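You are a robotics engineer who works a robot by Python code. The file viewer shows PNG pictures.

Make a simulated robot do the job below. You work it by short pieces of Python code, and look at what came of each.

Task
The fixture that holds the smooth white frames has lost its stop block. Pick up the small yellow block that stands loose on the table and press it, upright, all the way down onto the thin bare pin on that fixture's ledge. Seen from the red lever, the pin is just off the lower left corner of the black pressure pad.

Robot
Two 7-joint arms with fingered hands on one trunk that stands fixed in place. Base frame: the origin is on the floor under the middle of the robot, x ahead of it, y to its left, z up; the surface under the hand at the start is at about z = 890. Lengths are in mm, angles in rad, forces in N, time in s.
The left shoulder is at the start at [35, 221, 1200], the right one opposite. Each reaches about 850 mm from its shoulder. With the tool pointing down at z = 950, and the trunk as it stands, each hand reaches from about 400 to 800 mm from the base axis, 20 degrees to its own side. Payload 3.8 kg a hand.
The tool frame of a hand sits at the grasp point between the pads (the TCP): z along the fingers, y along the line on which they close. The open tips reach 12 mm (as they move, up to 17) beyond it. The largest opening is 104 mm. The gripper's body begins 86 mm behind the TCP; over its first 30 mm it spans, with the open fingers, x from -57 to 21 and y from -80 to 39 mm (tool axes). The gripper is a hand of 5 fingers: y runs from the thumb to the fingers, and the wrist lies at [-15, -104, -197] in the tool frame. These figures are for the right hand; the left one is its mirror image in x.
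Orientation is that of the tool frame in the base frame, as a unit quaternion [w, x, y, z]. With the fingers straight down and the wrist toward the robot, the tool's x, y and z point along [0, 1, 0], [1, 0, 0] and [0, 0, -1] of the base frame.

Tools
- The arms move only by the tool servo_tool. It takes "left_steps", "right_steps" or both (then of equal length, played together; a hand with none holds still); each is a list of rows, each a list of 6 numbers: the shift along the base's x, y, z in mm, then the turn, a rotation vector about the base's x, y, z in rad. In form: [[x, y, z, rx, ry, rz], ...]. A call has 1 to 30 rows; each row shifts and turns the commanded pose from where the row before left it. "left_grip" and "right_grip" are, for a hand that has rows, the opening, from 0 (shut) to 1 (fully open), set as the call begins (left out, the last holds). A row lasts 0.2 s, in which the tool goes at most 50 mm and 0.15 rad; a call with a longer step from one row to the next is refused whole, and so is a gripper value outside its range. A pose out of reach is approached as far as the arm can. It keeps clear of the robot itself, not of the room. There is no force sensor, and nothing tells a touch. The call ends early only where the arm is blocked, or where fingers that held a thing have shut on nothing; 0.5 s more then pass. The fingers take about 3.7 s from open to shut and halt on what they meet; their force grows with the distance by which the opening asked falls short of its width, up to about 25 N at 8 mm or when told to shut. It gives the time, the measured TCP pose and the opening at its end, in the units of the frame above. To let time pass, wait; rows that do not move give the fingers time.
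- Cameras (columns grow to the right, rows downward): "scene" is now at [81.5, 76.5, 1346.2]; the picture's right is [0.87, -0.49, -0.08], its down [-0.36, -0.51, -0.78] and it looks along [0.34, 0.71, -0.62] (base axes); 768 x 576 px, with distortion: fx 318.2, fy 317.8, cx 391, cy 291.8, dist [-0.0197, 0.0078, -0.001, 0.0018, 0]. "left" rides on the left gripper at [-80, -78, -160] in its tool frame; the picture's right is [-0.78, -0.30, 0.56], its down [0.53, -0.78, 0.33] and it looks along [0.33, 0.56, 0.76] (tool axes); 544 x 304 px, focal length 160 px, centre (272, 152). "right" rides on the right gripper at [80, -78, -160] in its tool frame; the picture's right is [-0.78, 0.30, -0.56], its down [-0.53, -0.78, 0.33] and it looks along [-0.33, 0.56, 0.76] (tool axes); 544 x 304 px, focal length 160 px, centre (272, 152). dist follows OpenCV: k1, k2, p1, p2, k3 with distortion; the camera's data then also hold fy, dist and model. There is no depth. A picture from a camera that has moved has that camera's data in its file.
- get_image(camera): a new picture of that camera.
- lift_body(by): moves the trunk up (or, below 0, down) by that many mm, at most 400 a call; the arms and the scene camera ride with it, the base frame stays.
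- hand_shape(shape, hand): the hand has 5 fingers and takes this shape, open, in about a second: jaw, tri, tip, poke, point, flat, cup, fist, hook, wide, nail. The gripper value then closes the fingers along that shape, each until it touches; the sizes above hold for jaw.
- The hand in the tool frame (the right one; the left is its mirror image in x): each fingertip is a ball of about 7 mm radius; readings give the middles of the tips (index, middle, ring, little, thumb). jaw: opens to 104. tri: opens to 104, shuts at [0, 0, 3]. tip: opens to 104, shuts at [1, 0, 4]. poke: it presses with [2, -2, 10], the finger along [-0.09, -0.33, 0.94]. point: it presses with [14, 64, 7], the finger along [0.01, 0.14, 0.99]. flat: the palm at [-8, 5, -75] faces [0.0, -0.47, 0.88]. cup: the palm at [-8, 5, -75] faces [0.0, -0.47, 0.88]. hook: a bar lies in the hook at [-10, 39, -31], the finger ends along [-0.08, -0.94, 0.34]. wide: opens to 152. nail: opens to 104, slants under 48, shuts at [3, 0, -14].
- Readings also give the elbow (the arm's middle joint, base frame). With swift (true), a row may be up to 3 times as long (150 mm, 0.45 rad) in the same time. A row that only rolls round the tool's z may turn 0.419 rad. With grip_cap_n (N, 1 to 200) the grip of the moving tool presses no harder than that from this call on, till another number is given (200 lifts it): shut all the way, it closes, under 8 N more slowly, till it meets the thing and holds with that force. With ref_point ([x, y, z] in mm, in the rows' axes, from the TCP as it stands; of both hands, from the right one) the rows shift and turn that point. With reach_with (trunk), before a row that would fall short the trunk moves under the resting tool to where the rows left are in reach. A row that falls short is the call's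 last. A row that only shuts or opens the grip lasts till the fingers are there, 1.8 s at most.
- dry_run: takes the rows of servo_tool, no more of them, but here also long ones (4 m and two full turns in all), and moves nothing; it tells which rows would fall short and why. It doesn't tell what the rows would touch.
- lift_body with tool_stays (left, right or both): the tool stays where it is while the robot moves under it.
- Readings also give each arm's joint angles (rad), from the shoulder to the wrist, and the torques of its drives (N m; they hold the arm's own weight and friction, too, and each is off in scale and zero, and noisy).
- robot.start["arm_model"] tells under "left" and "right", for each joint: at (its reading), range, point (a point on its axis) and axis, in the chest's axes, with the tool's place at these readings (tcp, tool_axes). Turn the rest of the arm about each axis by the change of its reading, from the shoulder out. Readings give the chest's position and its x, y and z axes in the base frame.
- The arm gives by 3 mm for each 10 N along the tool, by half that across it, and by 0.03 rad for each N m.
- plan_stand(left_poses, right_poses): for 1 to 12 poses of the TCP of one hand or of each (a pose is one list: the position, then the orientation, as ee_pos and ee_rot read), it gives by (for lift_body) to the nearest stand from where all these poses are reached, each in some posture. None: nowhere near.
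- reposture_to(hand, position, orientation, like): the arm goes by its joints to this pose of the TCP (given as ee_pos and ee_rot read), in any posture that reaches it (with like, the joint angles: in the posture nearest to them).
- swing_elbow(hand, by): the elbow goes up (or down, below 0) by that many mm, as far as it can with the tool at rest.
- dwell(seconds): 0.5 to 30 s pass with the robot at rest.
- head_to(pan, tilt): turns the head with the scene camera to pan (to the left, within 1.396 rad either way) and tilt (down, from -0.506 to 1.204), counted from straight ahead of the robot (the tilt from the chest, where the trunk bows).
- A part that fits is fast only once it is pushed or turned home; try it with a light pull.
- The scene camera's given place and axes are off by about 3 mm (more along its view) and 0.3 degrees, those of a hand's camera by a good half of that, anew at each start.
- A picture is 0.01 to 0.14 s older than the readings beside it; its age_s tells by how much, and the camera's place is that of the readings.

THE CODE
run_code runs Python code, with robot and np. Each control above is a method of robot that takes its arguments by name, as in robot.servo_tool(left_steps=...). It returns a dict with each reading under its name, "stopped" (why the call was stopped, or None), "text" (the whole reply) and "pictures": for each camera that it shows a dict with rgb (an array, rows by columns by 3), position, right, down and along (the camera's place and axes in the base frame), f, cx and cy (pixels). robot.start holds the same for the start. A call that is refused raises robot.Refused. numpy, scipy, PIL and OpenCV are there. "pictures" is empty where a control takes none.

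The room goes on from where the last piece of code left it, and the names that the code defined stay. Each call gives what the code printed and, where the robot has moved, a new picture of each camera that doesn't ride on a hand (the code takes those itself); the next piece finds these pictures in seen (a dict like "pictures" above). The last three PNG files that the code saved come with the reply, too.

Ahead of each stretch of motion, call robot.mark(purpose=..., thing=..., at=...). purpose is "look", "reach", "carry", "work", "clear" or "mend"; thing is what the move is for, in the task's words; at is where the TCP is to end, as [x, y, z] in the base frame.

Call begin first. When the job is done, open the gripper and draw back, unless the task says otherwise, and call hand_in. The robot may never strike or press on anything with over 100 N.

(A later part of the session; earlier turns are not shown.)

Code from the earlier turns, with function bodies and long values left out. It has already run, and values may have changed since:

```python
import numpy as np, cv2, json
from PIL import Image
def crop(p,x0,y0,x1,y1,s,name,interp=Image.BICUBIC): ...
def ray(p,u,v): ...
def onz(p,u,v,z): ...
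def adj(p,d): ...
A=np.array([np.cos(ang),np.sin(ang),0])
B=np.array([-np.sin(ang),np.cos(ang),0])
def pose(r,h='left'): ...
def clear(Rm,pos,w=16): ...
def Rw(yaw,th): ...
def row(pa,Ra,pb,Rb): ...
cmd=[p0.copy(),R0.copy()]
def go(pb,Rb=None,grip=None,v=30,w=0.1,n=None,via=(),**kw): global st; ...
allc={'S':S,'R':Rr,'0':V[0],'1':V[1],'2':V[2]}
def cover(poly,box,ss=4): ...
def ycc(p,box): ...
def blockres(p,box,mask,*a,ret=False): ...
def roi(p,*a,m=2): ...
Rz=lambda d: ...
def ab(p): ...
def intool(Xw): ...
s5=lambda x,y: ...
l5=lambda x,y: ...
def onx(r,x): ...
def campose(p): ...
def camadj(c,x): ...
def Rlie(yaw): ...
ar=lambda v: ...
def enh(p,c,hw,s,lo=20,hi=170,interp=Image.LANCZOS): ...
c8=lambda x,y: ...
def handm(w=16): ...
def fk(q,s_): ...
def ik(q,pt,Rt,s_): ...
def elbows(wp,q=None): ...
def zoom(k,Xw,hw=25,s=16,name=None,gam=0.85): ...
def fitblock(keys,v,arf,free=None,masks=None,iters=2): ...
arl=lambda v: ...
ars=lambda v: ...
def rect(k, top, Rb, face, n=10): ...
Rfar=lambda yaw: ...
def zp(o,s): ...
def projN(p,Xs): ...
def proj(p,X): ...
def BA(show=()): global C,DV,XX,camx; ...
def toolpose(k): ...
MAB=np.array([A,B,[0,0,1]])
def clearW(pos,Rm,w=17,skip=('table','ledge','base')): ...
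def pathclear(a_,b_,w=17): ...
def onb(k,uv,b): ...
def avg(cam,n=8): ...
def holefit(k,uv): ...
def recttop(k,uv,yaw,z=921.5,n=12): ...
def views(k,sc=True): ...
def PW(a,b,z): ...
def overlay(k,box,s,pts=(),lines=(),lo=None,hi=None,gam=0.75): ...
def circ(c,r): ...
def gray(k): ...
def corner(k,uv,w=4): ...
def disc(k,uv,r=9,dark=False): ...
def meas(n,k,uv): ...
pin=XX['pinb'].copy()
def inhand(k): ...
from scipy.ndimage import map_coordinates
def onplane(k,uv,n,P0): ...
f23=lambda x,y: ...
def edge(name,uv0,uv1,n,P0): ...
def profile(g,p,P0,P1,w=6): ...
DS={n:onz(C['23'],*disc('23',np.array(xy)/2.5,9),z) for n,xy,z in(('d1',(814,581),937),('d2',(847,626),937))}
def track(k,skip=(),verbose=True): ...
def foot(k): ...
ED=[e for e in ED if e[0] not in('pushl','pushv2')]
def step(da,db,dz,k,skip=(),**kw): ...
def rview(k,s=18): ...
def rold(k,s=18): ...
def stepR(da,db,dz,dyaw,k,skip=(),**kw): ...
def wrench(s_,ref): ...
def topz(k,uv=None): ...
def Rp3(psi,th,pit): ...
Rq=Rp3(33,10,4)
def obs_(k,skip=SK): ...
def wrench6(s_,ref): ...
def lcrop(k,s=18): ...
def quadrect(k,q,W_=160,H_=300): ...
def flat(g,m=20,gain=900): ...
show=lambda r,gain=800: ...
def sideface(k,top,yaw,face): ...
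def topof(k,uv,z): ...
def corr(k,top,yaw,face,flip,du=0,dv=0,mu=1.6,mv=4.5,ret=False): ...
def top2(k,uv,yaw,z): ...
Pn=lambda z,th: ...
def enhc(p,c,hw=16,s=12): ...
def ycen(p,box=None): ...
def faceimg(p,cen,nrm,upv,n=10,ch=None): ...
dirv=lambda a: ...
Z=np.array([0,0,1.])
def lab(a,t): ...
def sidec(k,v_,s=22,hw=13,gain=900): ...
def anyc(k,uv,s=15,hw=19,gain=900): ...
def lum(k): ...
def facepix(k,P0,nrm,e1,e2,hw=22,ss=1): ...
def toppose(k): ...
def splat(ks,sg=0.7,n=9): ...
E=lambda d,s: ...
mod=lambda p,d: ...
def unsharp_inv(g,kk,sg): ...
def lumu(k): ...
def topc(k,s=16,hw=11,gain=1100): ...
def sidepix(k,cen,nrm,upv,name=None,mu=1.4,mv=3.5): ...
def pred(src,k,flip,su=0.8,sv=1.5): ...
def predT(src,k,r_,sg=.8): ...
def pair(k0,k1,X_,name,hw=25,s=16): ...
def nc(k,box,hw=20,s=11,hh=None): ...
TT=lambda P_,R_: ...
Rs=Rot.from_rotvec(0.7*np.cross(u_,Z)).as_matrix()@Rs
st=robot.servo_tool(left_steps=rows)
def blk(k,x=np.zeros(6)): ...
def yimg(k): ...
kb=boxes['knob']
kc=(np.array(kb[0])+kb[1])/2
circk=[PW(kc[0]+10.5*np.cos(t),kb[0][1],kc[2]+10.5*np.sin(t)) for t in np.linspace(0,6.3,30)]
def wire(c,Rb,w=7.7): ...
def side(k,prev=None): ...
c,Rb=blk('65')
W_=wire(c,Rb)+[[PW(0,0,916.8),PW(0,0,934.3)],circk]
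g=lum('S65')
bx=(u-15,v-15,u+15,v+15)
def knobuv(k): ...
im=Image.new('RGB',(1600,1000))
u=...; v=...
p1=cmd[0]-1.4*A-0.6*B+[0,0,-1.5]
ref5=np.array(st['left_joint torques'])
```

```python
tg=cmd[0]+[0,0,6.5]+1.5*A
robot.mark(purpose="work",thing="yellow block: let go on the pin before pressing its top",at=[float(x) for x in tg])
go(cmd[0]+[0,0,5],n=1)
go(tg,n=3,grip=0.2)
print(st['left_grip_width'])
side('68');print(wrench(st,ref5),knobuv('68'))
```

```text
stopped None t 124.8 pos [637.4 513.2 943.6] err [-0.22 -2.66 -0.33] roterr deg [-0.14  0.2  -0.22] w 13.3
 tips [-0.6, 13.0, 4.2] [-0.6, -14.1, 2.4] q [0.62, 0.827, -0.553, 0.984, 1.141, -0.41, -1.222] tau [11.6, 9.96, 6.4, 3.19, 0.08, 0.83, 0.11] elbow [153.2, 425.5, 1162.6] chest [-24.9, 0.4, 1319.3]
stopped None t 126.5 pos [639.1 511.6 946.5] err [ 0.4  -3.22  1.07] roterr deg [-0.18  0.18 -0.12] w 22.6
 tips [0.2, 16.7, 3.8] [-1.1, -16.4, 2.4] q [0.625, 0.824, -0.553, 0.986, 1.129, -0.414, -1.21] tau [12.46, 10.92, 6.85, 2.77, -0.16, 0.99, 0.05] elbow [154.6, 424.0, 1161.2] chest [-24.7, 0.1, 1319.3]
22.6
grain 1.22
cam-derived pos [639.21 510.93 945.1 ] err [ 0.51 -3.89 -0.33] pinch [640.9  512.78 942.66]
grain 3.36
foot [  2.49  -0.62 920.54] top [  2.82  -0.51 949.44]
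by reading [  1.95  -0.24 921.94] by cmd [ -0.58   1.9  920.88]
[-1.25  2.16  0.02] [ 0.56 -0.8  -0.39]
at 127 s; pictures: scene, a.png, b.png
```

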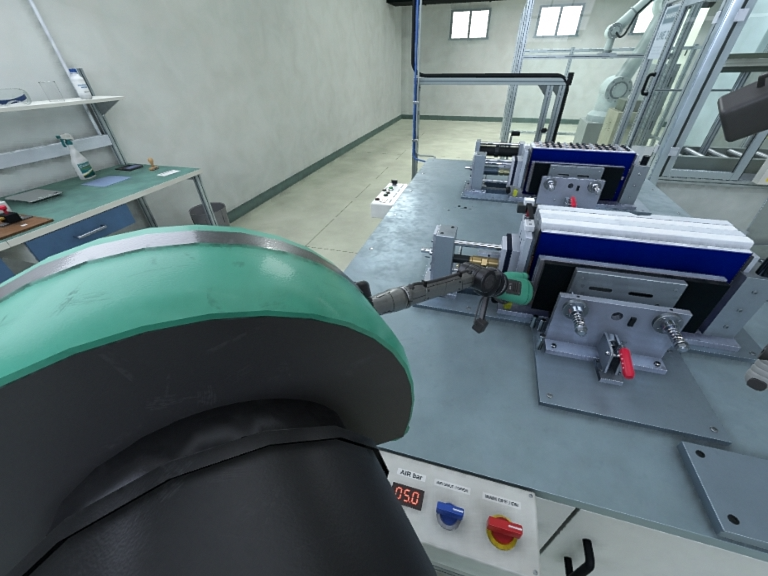

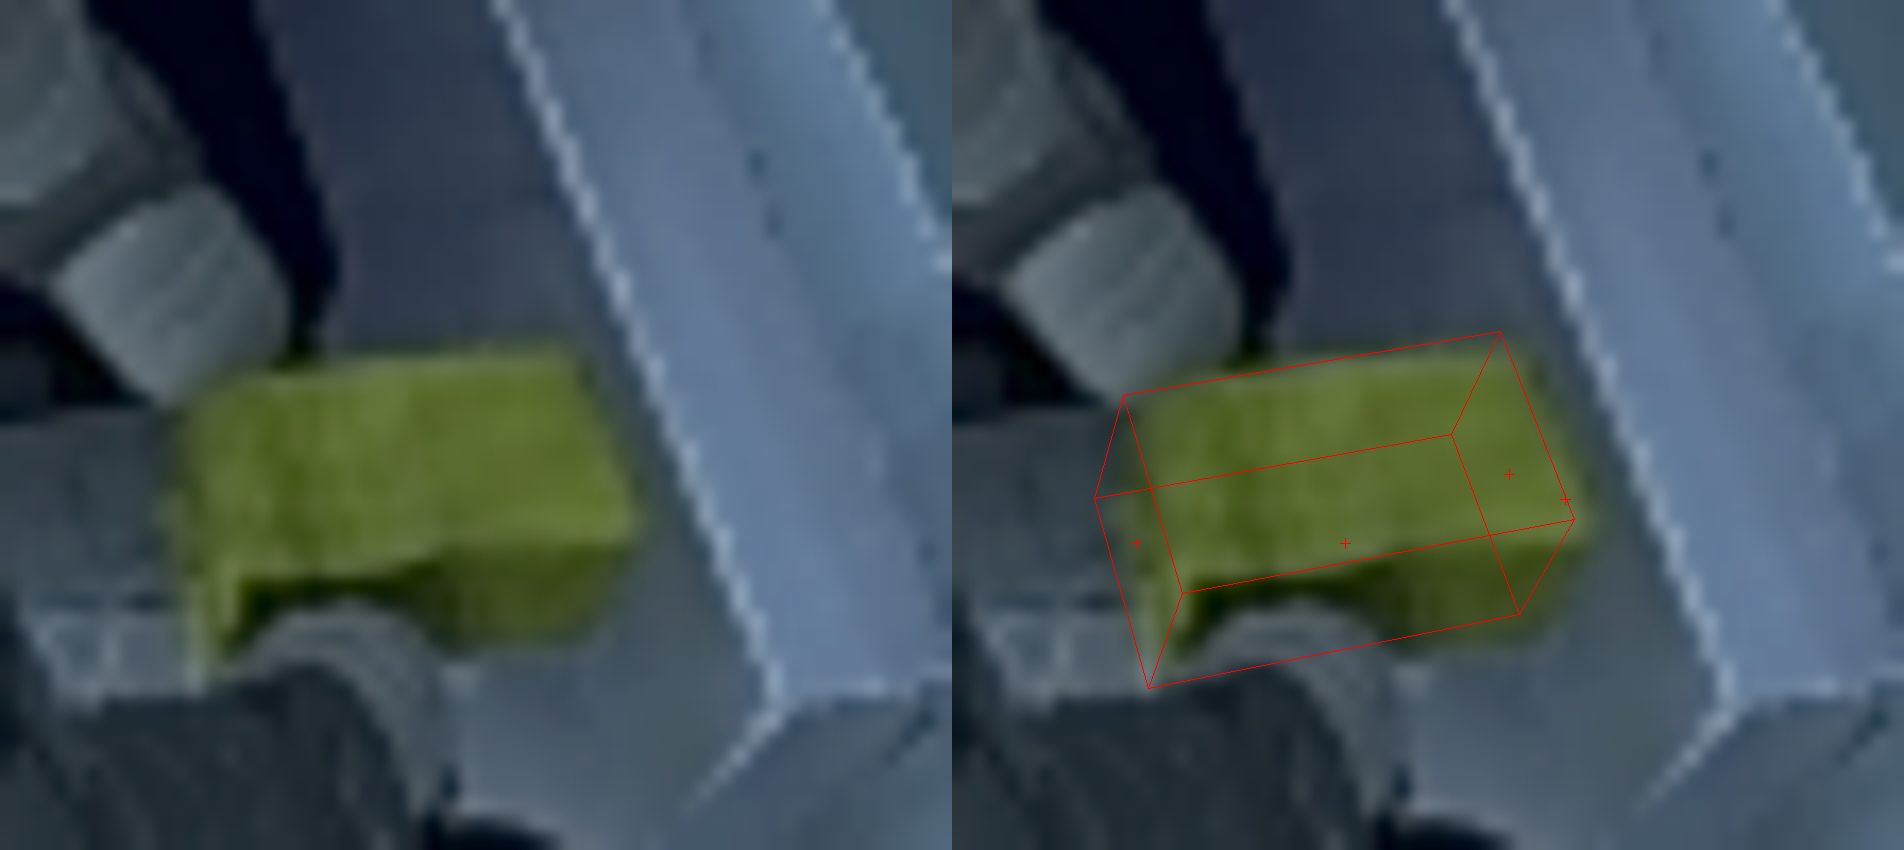

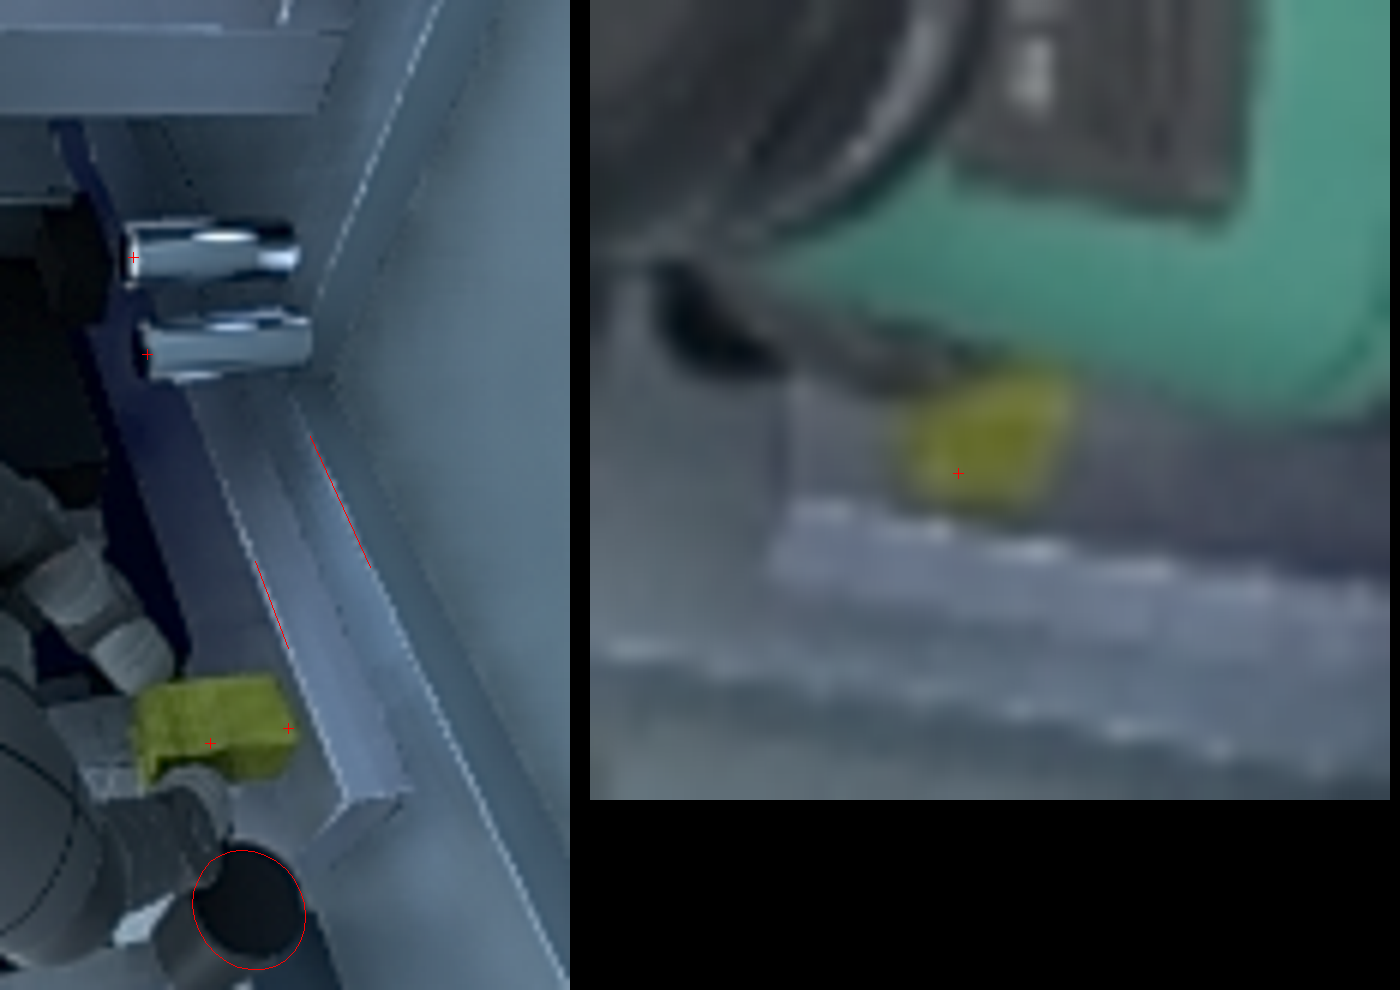

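```python
iT2=np.array([0,16.8,4.0]);res_=[]
for psi in range(-110,-49,10):
    for th in (-40,-35,-30,-25,-20,-15):
        for pit in (-20,-10,0,10,20):
            Rt_=Rp3(psi,th,pit);ps=PW(0,0,952)-Rt_@iT2;c_=clearW(ps,Rt_,20);dn=Rt_.T@[0,0,-1]
            if c_[0]>2: res_.append((abs(dn[0]),psi,th,pit,c_,dn.round(2),ab(ps+Rt_@[0,-17,3]).round(),round(np.linalg.norm(row(*cmd,ps,Rt_)[3:]),2)))
for r_ in sorted(res_,key=lambda r:r[0])[:45]: print(r_[1:])
print('old press: down in tool',Rq.T@[0,0,-1])
```

```text
(-50, -15, 20, (np.float64(4.0), 'push'), array([-0.24, -0.34,  0.91]), array([-24., -21., 941.]), np.float64(0.82))
(-60, -15, 20, (np.float64(3.4), 'knob'), array([-0.24, -0.34,  0.91]), array([-28., -16., 941.]), np.float64(0.72))
(-60, -20, 20, (np.float64(3.4), 'knob'), array([-0.32, -0.34,  0.88]), array([-28., -16., 941.]), np.float64(0.67))
(-50, -20, 20, (np.float64(5.8), 'push'), array([-0.32, -0.34,  0.88]), array([-24., -21., 941.]), np.float64(0.78))
(-60, -25, 20, (np.float64(3.4), 'knob'), array([-0.4 , -0.34,  0.85]), array([-28., -16., 941.]), np.float64(0.62))
(-50, -25, 20, (np.float64(7.8), 'knob'), array([-0.4 , -0.34,  0.85]), array([-24., -21., 941.]), np.float64(0.75))
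(-50, -30, 20, (np.float64(7.8), 'knob'), array([-0.47, -0.34,  0.81]), array([-24., -21., 941.]), np.float64(0.72))
(-60, -30, 20, (np.float64(3.4), 'knob'), array([-0.47, -0.34,  0.81]), array([-28., -16., 941.]), np.float64(0.59))
(-50, -35, 20, (np.float64(7.8), 'knob'), array([-0.54, -0.34,  0.77]), array([-24., -21., 941.]), np.float64(0.71))
(-60, -35, 20, (np.float64(3.4), 'knob'), array([-0.54, -0.34,  0.77]), array([-27., -17., 941.]), np.float64(0.57))
(-50, -35, 10, (np.float64(3.8), 'push'), array([-0.56, -0.17,  0.81]), array([-25., -22., 947.]), np.float64(0.67))
(-60, -35, 10, (np.float64(4.1), 'knob'), array([-0.56, -0.17,  0.81]), array([-29., -17., 947.]), np.float64(0.51))
(-50, -40, 20, (np.float64(7.8), 'knob'), array([-0.6 , -0.34,  0.72]), array([-24., -21., 941.]), np.float64(0.71))
(-110, -40, -20, (np.float64(6.5), 'push'), array([-0.6 ,  0.34,  0.72]), array([-30.,  10., 964.]), np.float64(0.55))
(-100, -40, -20, (np.float64(6.2), 'push'), array([-0.6 ,  0.34,  0.72]), array([-31.,   5., 964.]), np.float64(0.44))
(-60, -40, 20, (np.float64(3.4), 'knob'), array([-0.6 , -0.34,  0.72]), array([-27., -17., 941.]), np.float64(0.56))
(-50, -40, 10, (np.float64(6.8), 'push'), array([-0.63, -0.17,  0.75]), array([-25., -22., 947.]), np.float64(0.66))
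(-60, -40, 10, (np.float64(4.1), 'knob'), array([-0.63, -0.17,  0.75]), array([-29., -17., 947.]), np.float64(0.49))
old press: down in tool [ 0.17 -0.07  0.98]
at 127 s; pictures: none, as the robot has not moved
```

```python
for psi in (-50,-45,-40,-30,-20):
    print(psi,[(th,pit,'%.1f%s'%clearW(PW(0,0,952)-Rp3(psi,th,pit)@iT2,Rp3(psi,th,pit),20)) for th in(-20,-12,-5) for pit in(15,20,25)])
p1=cmd[0]-1.5*A+[0,0,2.5];tg=p1+[0,0,13.5]
robot.mark(purpose="reach",thing="top of the yellow block, to press it",at=[float(x) for x in PW(0,0,957)-Rp3(-45,-15,20)@iT2])
go(tg,via=[(p1,cmd[1])],v=7)
side('69');print(knobuv('69'))
```

```text
-50 [(-20, 15, '3.4push'), (-20, 20, '5.8push'), (-20, 25, '7.1knob'), (-12, 15, '0.2push'), (-12, 20, '3.2push'), (-12, 25, '6.2push'), (-5, 15, '-1.3mid'), (-5, 20, '1.6mid'), (-5, 25, '4.4mid')]
-45 [(-20, 15, '3.0push'), (-20, 20, '5.6push'), (-20, 25, '8.4push'), (-12, 15, '0.3push'), (-12, 20, '3.4push'), (-12, 25, '6.5push'), (-5, 15, '-0.7push'), (-5, 20, '2.6push'), (-5, 25, '5.8push')]
-40 [(-20, 15, '2.7push'), (-20, 20, '5.4push'), (-20, 25, '8.3push'), (-12, 15, '0.4push'), (-12, 20, '3.6push'), (-12, 25, '6.8push'), (-5, 15, '-0.0push'), (-5, 20, '3.2push'), (-5, 25, '6.4push')]
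-30 [(-20, 15, '2.0push'), (-20, 20, '5.0push'), (-20, 25, '8.2push'), (-12, 15, '0.8push'), (-12, 20, '4.1push'), (-12, 25, '7.3push'), (-5, 15, '1.3push'), (-5, 20, '4.4push'), (-5, 25, '7.2push')]
-20 [(-20, 15, '-1.4spring'), (-20, 20, '-5.4spring'), (-20, 25, '-4.2spring'), (-12, 15, '1.3push'), (-12, 20, '4.5push'), (-12, 25, '7.1push'), (-5, 15, '2.5push'), (-5, 20, '5.5push'), (-5, 25, '6.9push')]
stopped None t 127.6 pos [639.3 512.6 960.3] err [ 1.68 -3.26 -1.13] roterr deg [-0.09  0.23 -0.08] w 22.9
 tips [0.2, 16.7, 3.8] [-0.3, -18.2, 2.8] q [0.62, 0.853, -0.545, 1.037, 1.1, -0.443, -1.161] tau [12.62, 9.4, 6.4, 3.75, 0.14, 0.96, 0.13] elbow [152.5, 430.2, 1166.1] chest [-25.0, 0.4, 1319.3]
grain 3.57
cam-derived pos [637.2  511.98 960.46] err [-0.42 -3.88 -0.97] pinch [638.9  513.84 958.03]
grain 3.33
foot [  0.29  -1.23 935.91] top [  0.65  -1.15 964.8 ]
by reading [  1.35   0.63 935.74] by cmd [ -2.08   1.9  936.88]
[-0.13 -1.63  0.12]
at 128 s; pictures: scene, a.png, b.png
```

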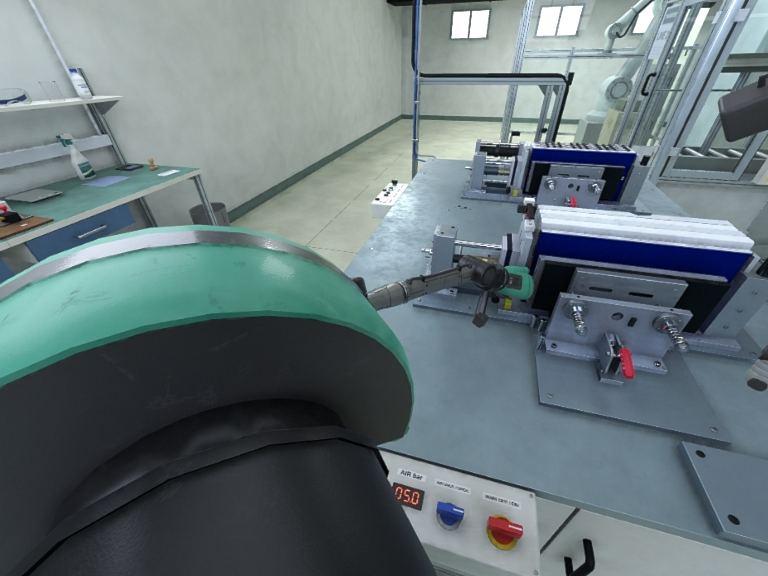

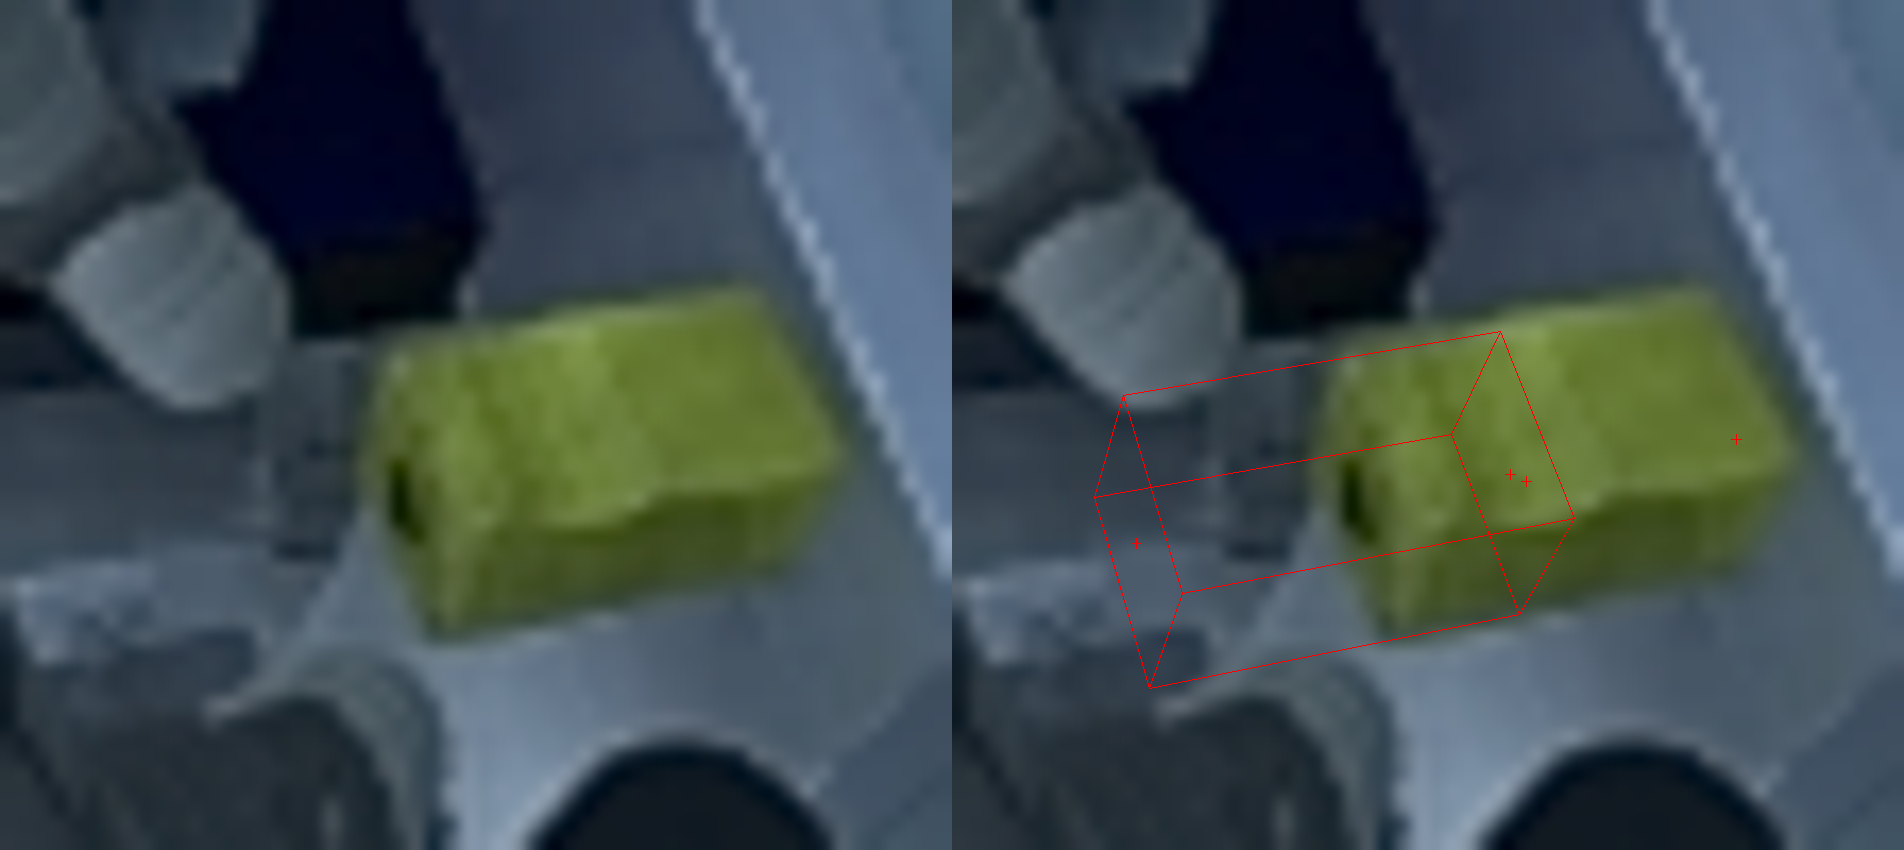

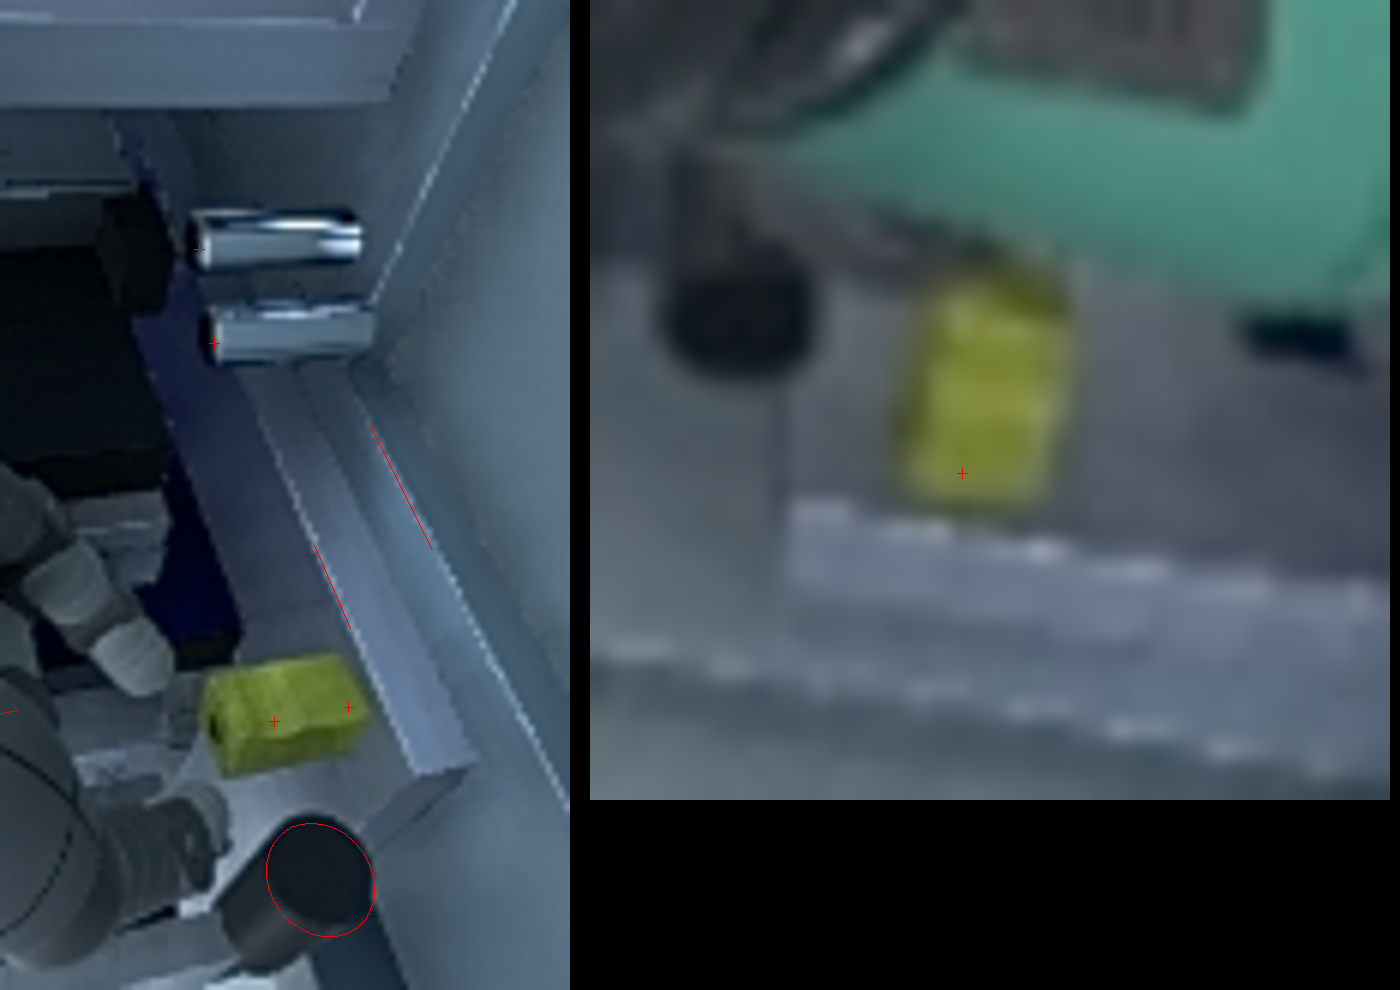

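```python
def fixcam(k):
    C[k]=camadj(k,camx)
    for _ in range(3):
        o=knobuv(k);p=C[k];X_=PW(kc[0],kb[0][1],kc[2]);dz=(X_-p['position'])@p['along']
        C[k]=adj(p,np.r_[-(o[0]*p['right']+(o[1]+0.2)*p['down'])*dz/p['f'],0,0,0])
fixcam('69');k='69'
px=lambda x,y:(262+x/17,152+y/17)
def onaxis(k,uv):
    o,d=ray(C[k],*uv);t=((pin-o)[:2]@d[:2])/(d[:2]@d[:2]);return ab(o+t*d)
print('hole',onaxis(k,px(403,495)))
for z_ in (916.8,918,919,920): print(z_,[ab(onz(C[k],*px(*q),z_))[:2].round(1) for q in((755,288),(842,462),(785,568))])
def prof(zf,yaw,H=30,w=8,lo=10.5,hi=8,zs=(17,20)):
    e1=np.cos(np.radians(yaw))*A+np.sin(np.radians(yaw))*B;e2=np.cross(Z,e1);P_=[(8,0),(-lo,0),(-lo,zs[0]),(-hi,zs[1]),(-hi,H),(8,H),(8,0)]
    f=lambda s,b,z:PW(0,0,zf+z)+s*w*e1+b*e2
    return [[f(s,b,z) for b,z in P_] for s in(-1,1)]+[[f(-1,b,z),f(1,b,z)] for b,z in P_[1:-1]]
bx=(279,163,316,194);im=Image.new('RGB',(1850,1550))
im.paste(overlay(k,bx,25),(0,0));im.paste(overlay(k,bx,25,[PW(0,0,946.8)],prof(916.8,0)+[[ED[0][1]-40*A,ED[0][1]]]),(925,0))
g=unsharp_inv(lum(k),0.4,1.0);im.paste(crop(np.clip((g-35)*3.2,0,255).astype(np.uint8),*bx,25,None),(0,775))
u,v=ycen(allc['S69'],(505,180,525,205)).astype(int);im.paste(crop(avg('scene',8),u-14,v-12,u+14,v+12,32,None),(925,775));im.save('a.png')
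```

```text
hole [ -0.11   0.04 947.78]
916.8 [array([ 9.1, -4.4]), array([-6.5, -6. ]), array([-8.5,  8.6])]
918 [array([ 8.1, -6.6]), array([-7.2, -8.1]), array([-9.3,  6.3])]
919 [array([ 7.3, -8.3]), array([-7.9, -9.9]), array([-9.9,  4.4])]
920 [array([  6.5, -10.1]), array([ -8.6, -11.6]), array([-10.5,   2.5])]
grain 0.71
at 128 s; pictures: a.png
```

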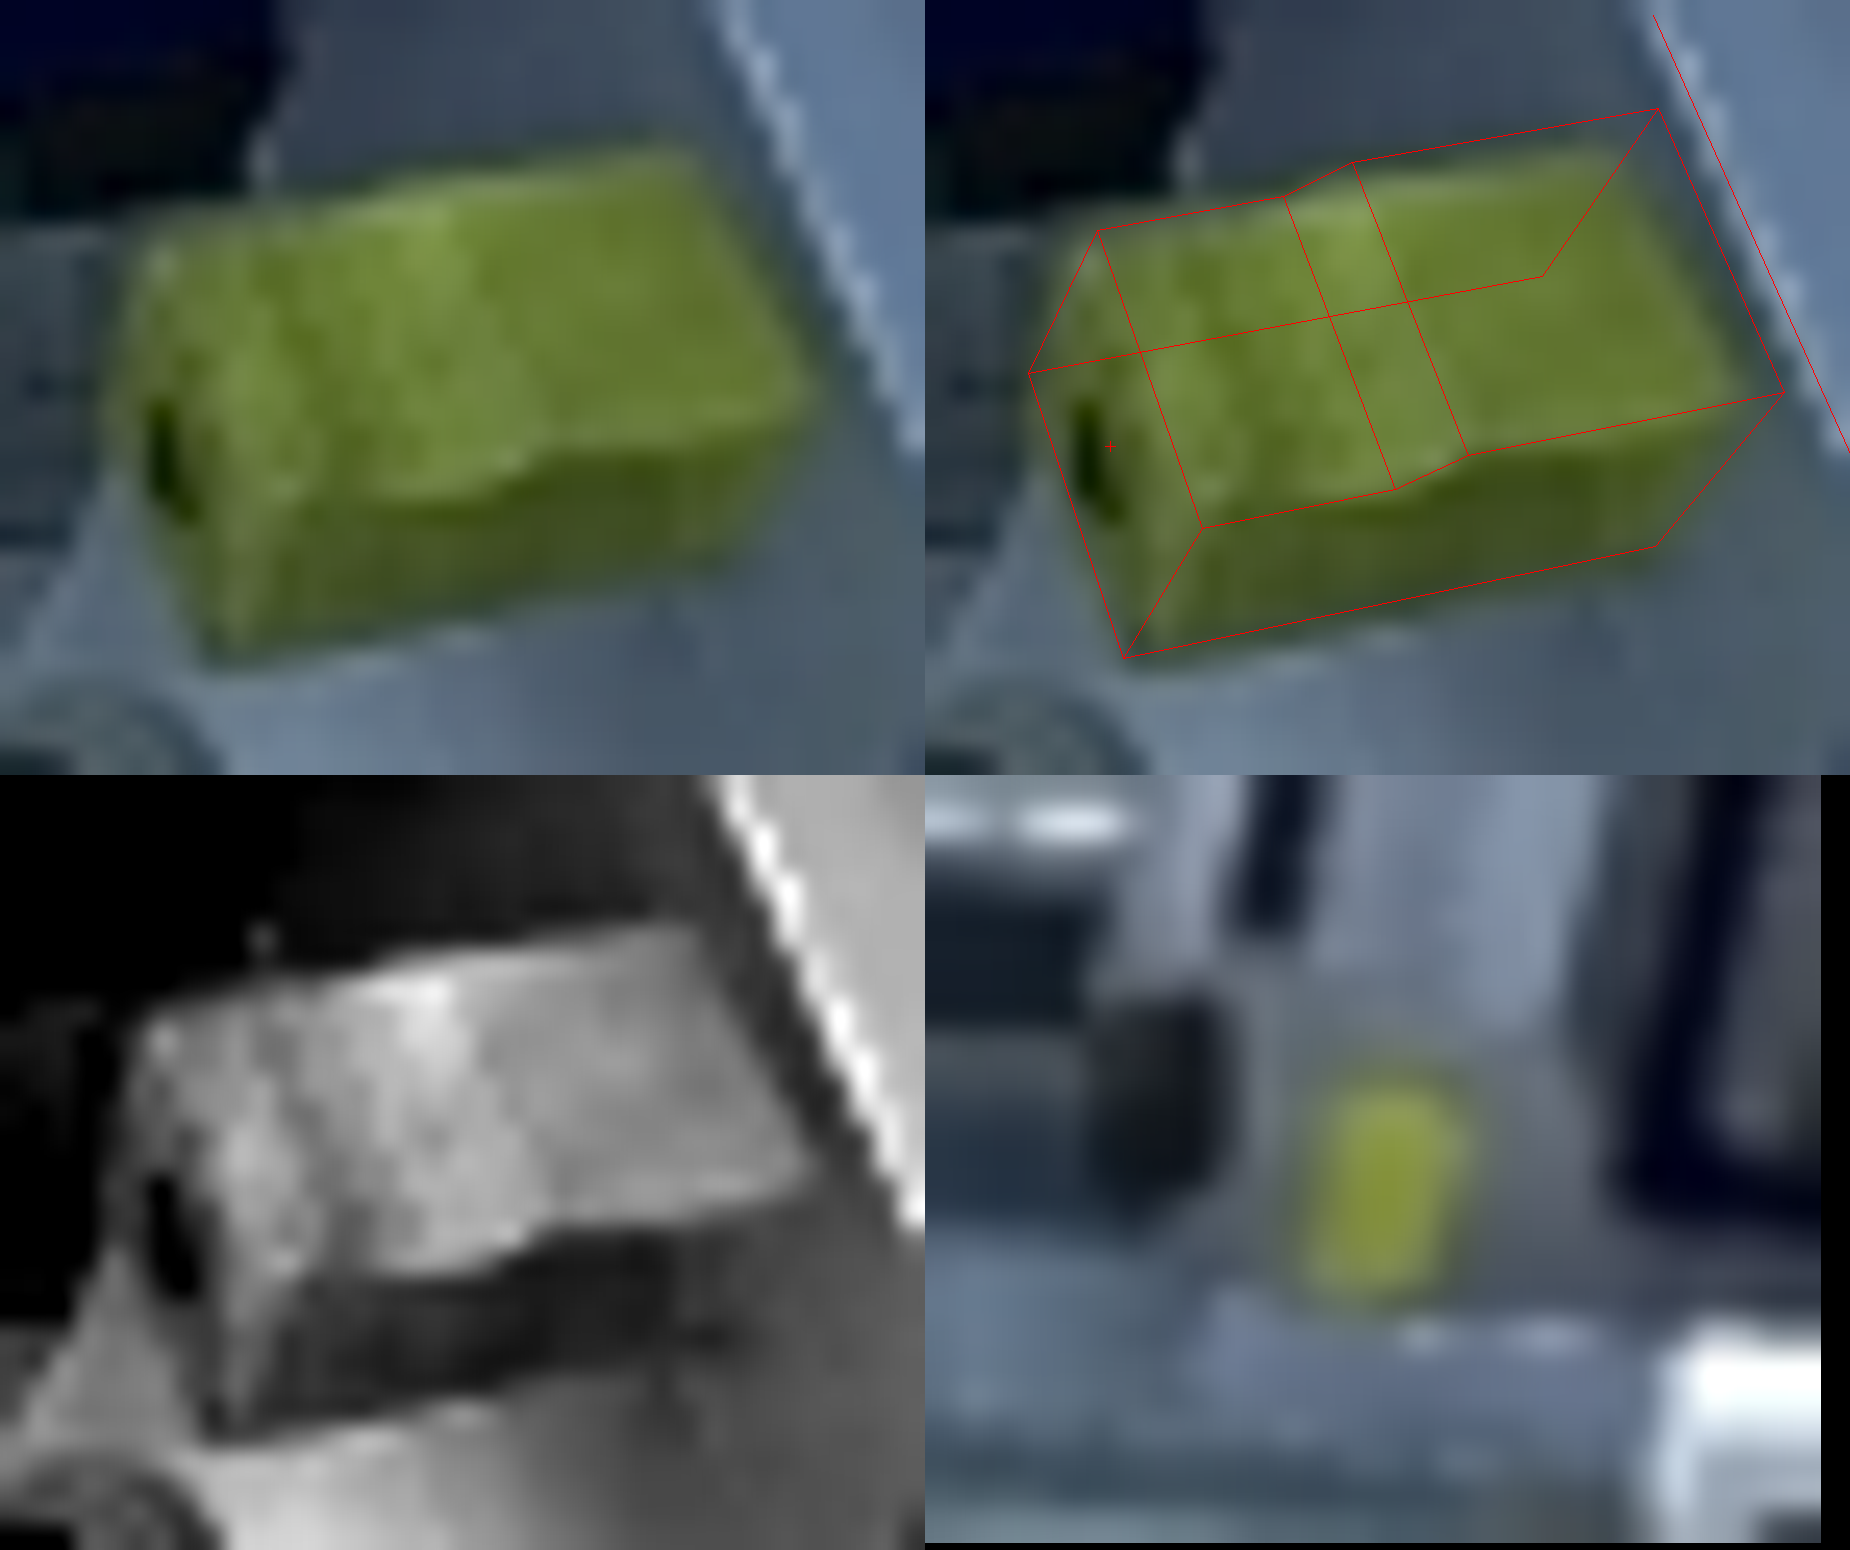

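```python
for q in((300,497),(430,505),(545,455)):
    o,d=ray(C['69'],279+q[0]/25,163+q[1]/25);t=((PW(-7,0,0)-o)@A)/(d@A);print('groove',ab(o+t*d))
print('knob',kc)
for k,w_ in(('66',16),('67',16),('68',23),('69',23)):
    fixcam(k);pp,Rm=toolpose(k);print(k,'pinch',ab(pp+Rm@[0,0,3.5]),clearW(pp,Rm,w_),'off cmd' ,pp-cmd[0] if k=='69' else '')
pit0=Rs@Rw(46-87,-46).T
for psi in (-87,-83,-80,-77):
    for th in (-46,-52,-58):
        Rt_=Rw(46+psi,th);print(psi,th,[['%.1f%s'%clearW(PW(0,b_,z_)-Rt_@[0,0,3.5],Rt_,17) for z_ in(941,943,945,966)] for b_ in(0,-2)])
Q0=PW(-105,-110,917)
wp=[tuple(cmd),TT(PW(0,-40,966),Rs),TT(Q0,Rw(-44,-46)),TT(Q0,Rw(1,-46)),TT(Q0,Rw(46,-46)),TT(PW(-80,-90,950),Rw(0,-46)),TT(PW(0,-40,960),Rs)]
elbows(wp);print([pathclear(wp[i],wp[i+1],30) for i in range(len(wp)-1)])
print(robot.dry_run(left_steps=[row(*wp[i],*wp[i+1]) for i in range(len(wp)-1)])['text'])
```

```text
groove [ -7.    -8.84 945.52]
groove [ -7.    -4.3  937.41]
groove [ -7.    -7.89 932.42]
knob [-33.62  22.73 938.84]
66 pinch [  0.24   1.26 950.66] (np.float64(3.6), 'knob') off cmd 
67 pinch [  1.     0.58 940.39] (np.float64(-1.3), 'knob') off cmd 
68 pinch [  3.37   1.02 943.4 ] (np.float64(-0.7), 'knob') off cmd 
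69 pinch [  0.68   0.45 958.  ] (np.float64(5.3), 'push') off cmd [-0.78 -2.37 -0.99]
-87 -46 [['-1.8knob', '-0.9knob', '0.1knob', '5.9push'], ['-0.9knob', '-0.3knob', '0.6knob', '7.9push']]
-87 -52 [['-1.8knob', '-1.1knob', '-0.1knob', '5.8push'], ['-0.9knob', '-0.3knob', '0.5knob', '7.8push']]
-87 -58 [['-1.8knob', '-1.2knob', '-0.3knob', '5.8push'], ['-0.9knob', '-0.4knob', '0.4knob', '7.8push']]
-83 -46 [['-0.8knob', '-0.1knob', '0.7knob', '4.9push'], ['-0.2knob', '0.4knob', '1.2knob', '6.9push']]
-83 -52 [['-0.8knob', '-0.2knob', '0.6knob', '4.8push'], ['-0.1knob', '0.4knob', '1.2knob', '6.8push']]
-83 -58 [['-0.8knob', '-0.2knob', '0.5knob', '4.8push'], ['-0.1knob', '0.4knob', '1.1knob', '6.8push']]
-80 -46 [['-0.3knob', '0.4knob', '1.2knob', '4.1push'], ['0.5knob', '1.0knob', '1.6knob', '6.1push']]
-80 -52 [['-0.2knob', '0.3knob', '1.1knob', '4.1push'], ['0.6knob', '1.0knob', '1.6knob', '6.1push']]
-80 -58 [['-0.2knob', '0.3knob', '1.0knob', '4.1push'], ['0.6knob', '1.0knob', '1.6knob', '6.1push']]
-77 -46 [['0.3knob', '0.9knob', '1.7knob', '3.4push'], ['1.0knob', '1.4knob', '2.1knob', '5.4push']]
-77 -52 [['0.4knob', '0.9knob', '1.7knob', '3.4push'], ['1.0knob', '1.4knob', '2.0knob', '5.4push']]
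-77 -58 [['0.4knob', '0.9knob', '1.6knob', '3.3push'], ['1.0knob', '1.4knob', '2.0knob', '5.3push']]
0 [ 0.44  0.94 -0.47  1.31  0.85 -0.47 -0.83] elbow [-330. -411. 1162.] min z 1162 wrist [-101. -180. 1113.]
1 [-0.21  1.19 -0.19  1.6   0.75 -0.22 -0.59] elbow [-429. -449. 1203.] min z 1165 wrist [-209. -244. 1067.]
2 [ 0.06  0.42  0.08  1.62 -0.3  -0.99 -0.13] elbow [-299. -528. 1056.] min z 1056 wrist [ -84. -279. 1067.]
3 [ 0.55  0.21  0.07  1.04 -0.83 -1.44  0.41] elbow [-164. -480. 1089.] min z 1052 wrist [  29. -214. 1067.]
4 [ 0.18  0.4   0.08  1.58 -0.28 -1.03 -0.23] elbow [-271. -510. 1060.] min z 1058 wrist [ -62. -259. 1100.]
5 [ 0.35  0.77 -0.2   1.3   0.81 -0.57 -1.05] elbow [-311. -433. 1127.] min z 1063 wrist [-101. -180. 1107.]
[(np.float64(2.8), 'push'), (np.float64(28.3), 'pad'), (np.float64(90.5), 'knob'), (np.float64(2.4), 'spring'), (np.float64(2.4), 'spring'), (np.float64(28.3), 'pad')]
every row is in reach
left fingertips at the last pose, as now bent (base frame): [[623.0, 473.0, 960.0], [583.0, 461.0, 1006.0], [584.0, 467.0, 1023.0], [586.0, 470.0, 1035.0], [596.0, 496.0, 960.0]]
at 128 s; pictures: scene
```

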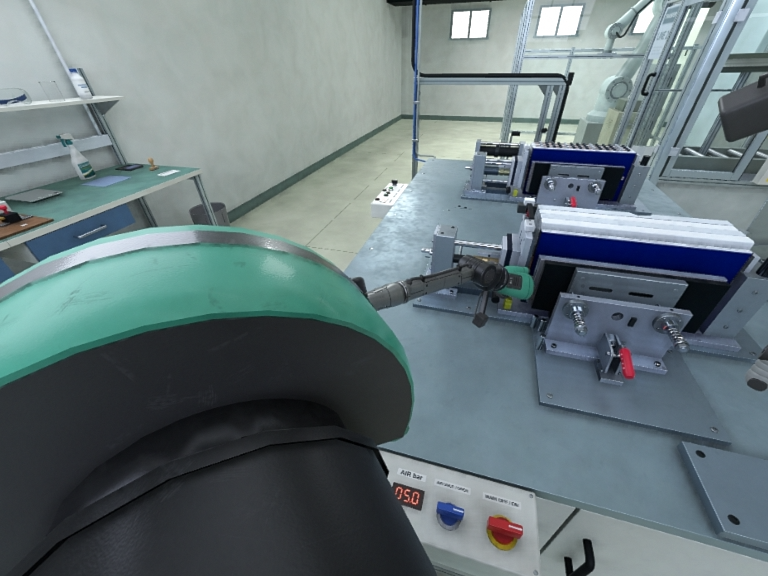

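```python
off=np.array([-0.5,-2.5,-0.7]);Rn_=Rw(46-60,-46)
IP=lambda a,b,z,R_=None:(PW(a,b,z)-(Rn_ if R_ is None else R_)@iT2-off,Rn_ if R_ is None else R_)
wp=[tuple(cmd),IP(18,-2,957),IP(17.8,-2,928.5)]
arc=[IP(15.8*np.cos(np.radians(t)),15.8*np.sin(np.radians(t)),928.5) for t in np.linspace(-20,-108,7)]
al=wp+arc
print([pathclear((al[i][0]+off,al[i][1]),(al[i+1][0]+off,al[i+1][1]),23) for i in range(len(al)-1)]);elbows(wp)
print({k:round(v,1) for k,v in clear(MAB@Rn_,ab(wp[-1][0]+off+Rn_@[0,0,4]),23).items()})
print('thumb',ab(wp[-1][0]+off+Rn_@[0,-18.2,2.8]))
```

```text
[(np.float64(-3.1), 'pad'), (np.float64(-3.1), 'pad'), (np.float64(-2.9), 'pad'), (np.float64(1.5), 'pad'), (np.float64(4.9), 'pad'), (np.float64(8.8), 'pad'), (np.float64(12.8), 'pad'), (np.float64(16.7), 'pad'), (np.float64(16.0), 'knob')]
0 [ 0.6   0.62 -0.36  1.11  0.07 -0.76 -0.25] elbow [-243. -419. 1131.] min z 1131 wrist [ -21. -177. 1108.]
1 [ 0.6   0.59 -0.37  1.02  0.03 -0.69 -0.22] elbow [-235. -423. 1126.] min z 1126 wrist [ -21. -177. 1080.]
{'push': np.float64(8.7), 'mid': np.float64(30.6), 'frames': np.float64(29.1), 'pad': np.float64(-2.9), 'pad2': np.float64(7.0), 'clamp': np.float64(21.5), 'midpl': np.float64(42.9), 'spring': np.float64(44.4), 'bolts': np.float64(10.5), 'ledge': np.float64(5.5), 'knob': np.float64(12.4), 'base': np.float64(18.0), 'table': np.float64(31.0), 'cyl': np.float64(139.1), 'rods': np.float64(67.5), 'p3': np.float64(49.0)}
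thumb [-12.08 -20.25 929.33]
at 128 s; pictures: none, as the robot has not moved
```

```python
for psi in (-60,-65,-70,-75):
    for th in (-46,-52,-58):
        R_=Rw(46+psi,th);o=[]
        for a_,b_ in((17.6,-3),(17.6,-6)):
            p_=IP(a_,b_,928.5,R_);q_=IP(a_,b_,957,R_);o.append(('%.1f%s'%pathclear((p_[0]+off,R_),(q_[0]+off,R_),23),ab(p_[0]+off+R_@[0,-18.2,2.8]).round()[:2]))
        print(psi,th,o,'cam z',round((p_[0]+R_@[-83,-83,-167])[2]))
```

```text
-60 -46 [('-2.1pad', array([-12., -21.])), ('-0.6pad', array([-12., -24.]))] cam z 988
-60 -52 [('-2.1pad', array([-12., -21.])), ('-0.2pad', array([-12., -24.]))] cam z 969
-60 -58 [('-1.8pad', array([-12., -21.])), ('-0.4pad', array([-12., -24.]))] cam z 949
-65 -46 [('0.8pad', array([-14., -19.])), ('2.3pad', array([-14., -22.]))] cam z 988
-65 -52 [('1.0pad', array([-14., -19.])), ('2.3pad', array([-14., -22.]))] cam z 969
-65 -58 [('1.1pad', array([-14., -19.])), ('2.4pad', array([-14., -22.]))] cam z 949
-70 -46 [('3.7pad', array([-15., -16.])), ('4.8pad', array([-15., -19.]))] cam z 988
-70 -52 [('3.8pad', array([-15., -16.])), ('4.9pad', array([-15., -19.]))] cam z 969
-70 -58 [('3.8pad', array([-15., -16.])), ('4.9bolts', array([-15., -19.]))] cam z 949
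-75 -46 [('3.1knob', array([-16., -13.])), ('5.3knob', array([-16., -16.]))] cam z 988
-75 -52 [('3.1knob', array([-16., -13.])), ('5.3knob', array([-16., -16.]))] cam z 969
-75 -58 [('3.1knob', array([-16., -13.])), ('5.3knob', array([-16., -16.]))] cam z 949
at 128 s; pictures: none, as the robot has not moved
```

```python
Rn_=Rw(46-71,-46)
tg=IP(17.4,-2.5,928.8)
robot.mark(purpose="reach",thing="side of the yellow block, to turn its groove toward the bumper",at=[float(x) for x in tg[0]])
go(*tg,via=[IP(18.2,-3,955)],v=9,w=0.1)
side('70');print(knobuv('70'));pp,Rm=toolpose('70');print('index',ab(pp+Rm@iT2));p_,R_=pose(st);print(ab(p_+R_@iT2));ref6=np.array(st['left_joint torques'])
overlay('70',(235,150,320,235),12,[PW(0,0,947.6)],prof(917.5,6,lo=8)+[circk]).save('a.png')
```

```text
stopped None t 130.0 pos [630.8 506.6 931.5] err [-1.77 -2.01 -0.78] roterr deg [-0.16 -0.05  0.12] w 21.5
 tips [-0.2, 17.0, 4.6] [0.1, -18.7, 2.7] q [0.565, 0.688, -0.422, 1.052, 0.332, -0.553, -0.478] tau [12.82, 8.98, 5.98, 5.06, -0.25, 0.89, 0.09] elbow [159.8, 395.4, 1135.7] chest [-25.0, 0.5, 1319.3]
grain 4.01
cam-derived pos [633.44 506.56 931.34] err [ 0.87 -2.04 -0.94] pinch [634.5  508.84 928.9 ]
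grain 3.44
foot [  0.44  -8.48 906.83] top [  1.37  -8.09 935.71]
by reading [ -1.5  -10.3  906.99] by cmd [ -1.68  -7.59 907.78]
[ 0.18 -0.65 -1.24]
index [ 18.06  -1.19 928.6 ]
[ 16.13  -3.   928.75]
at 130 s; pictures: scene, b.png, a.png
```

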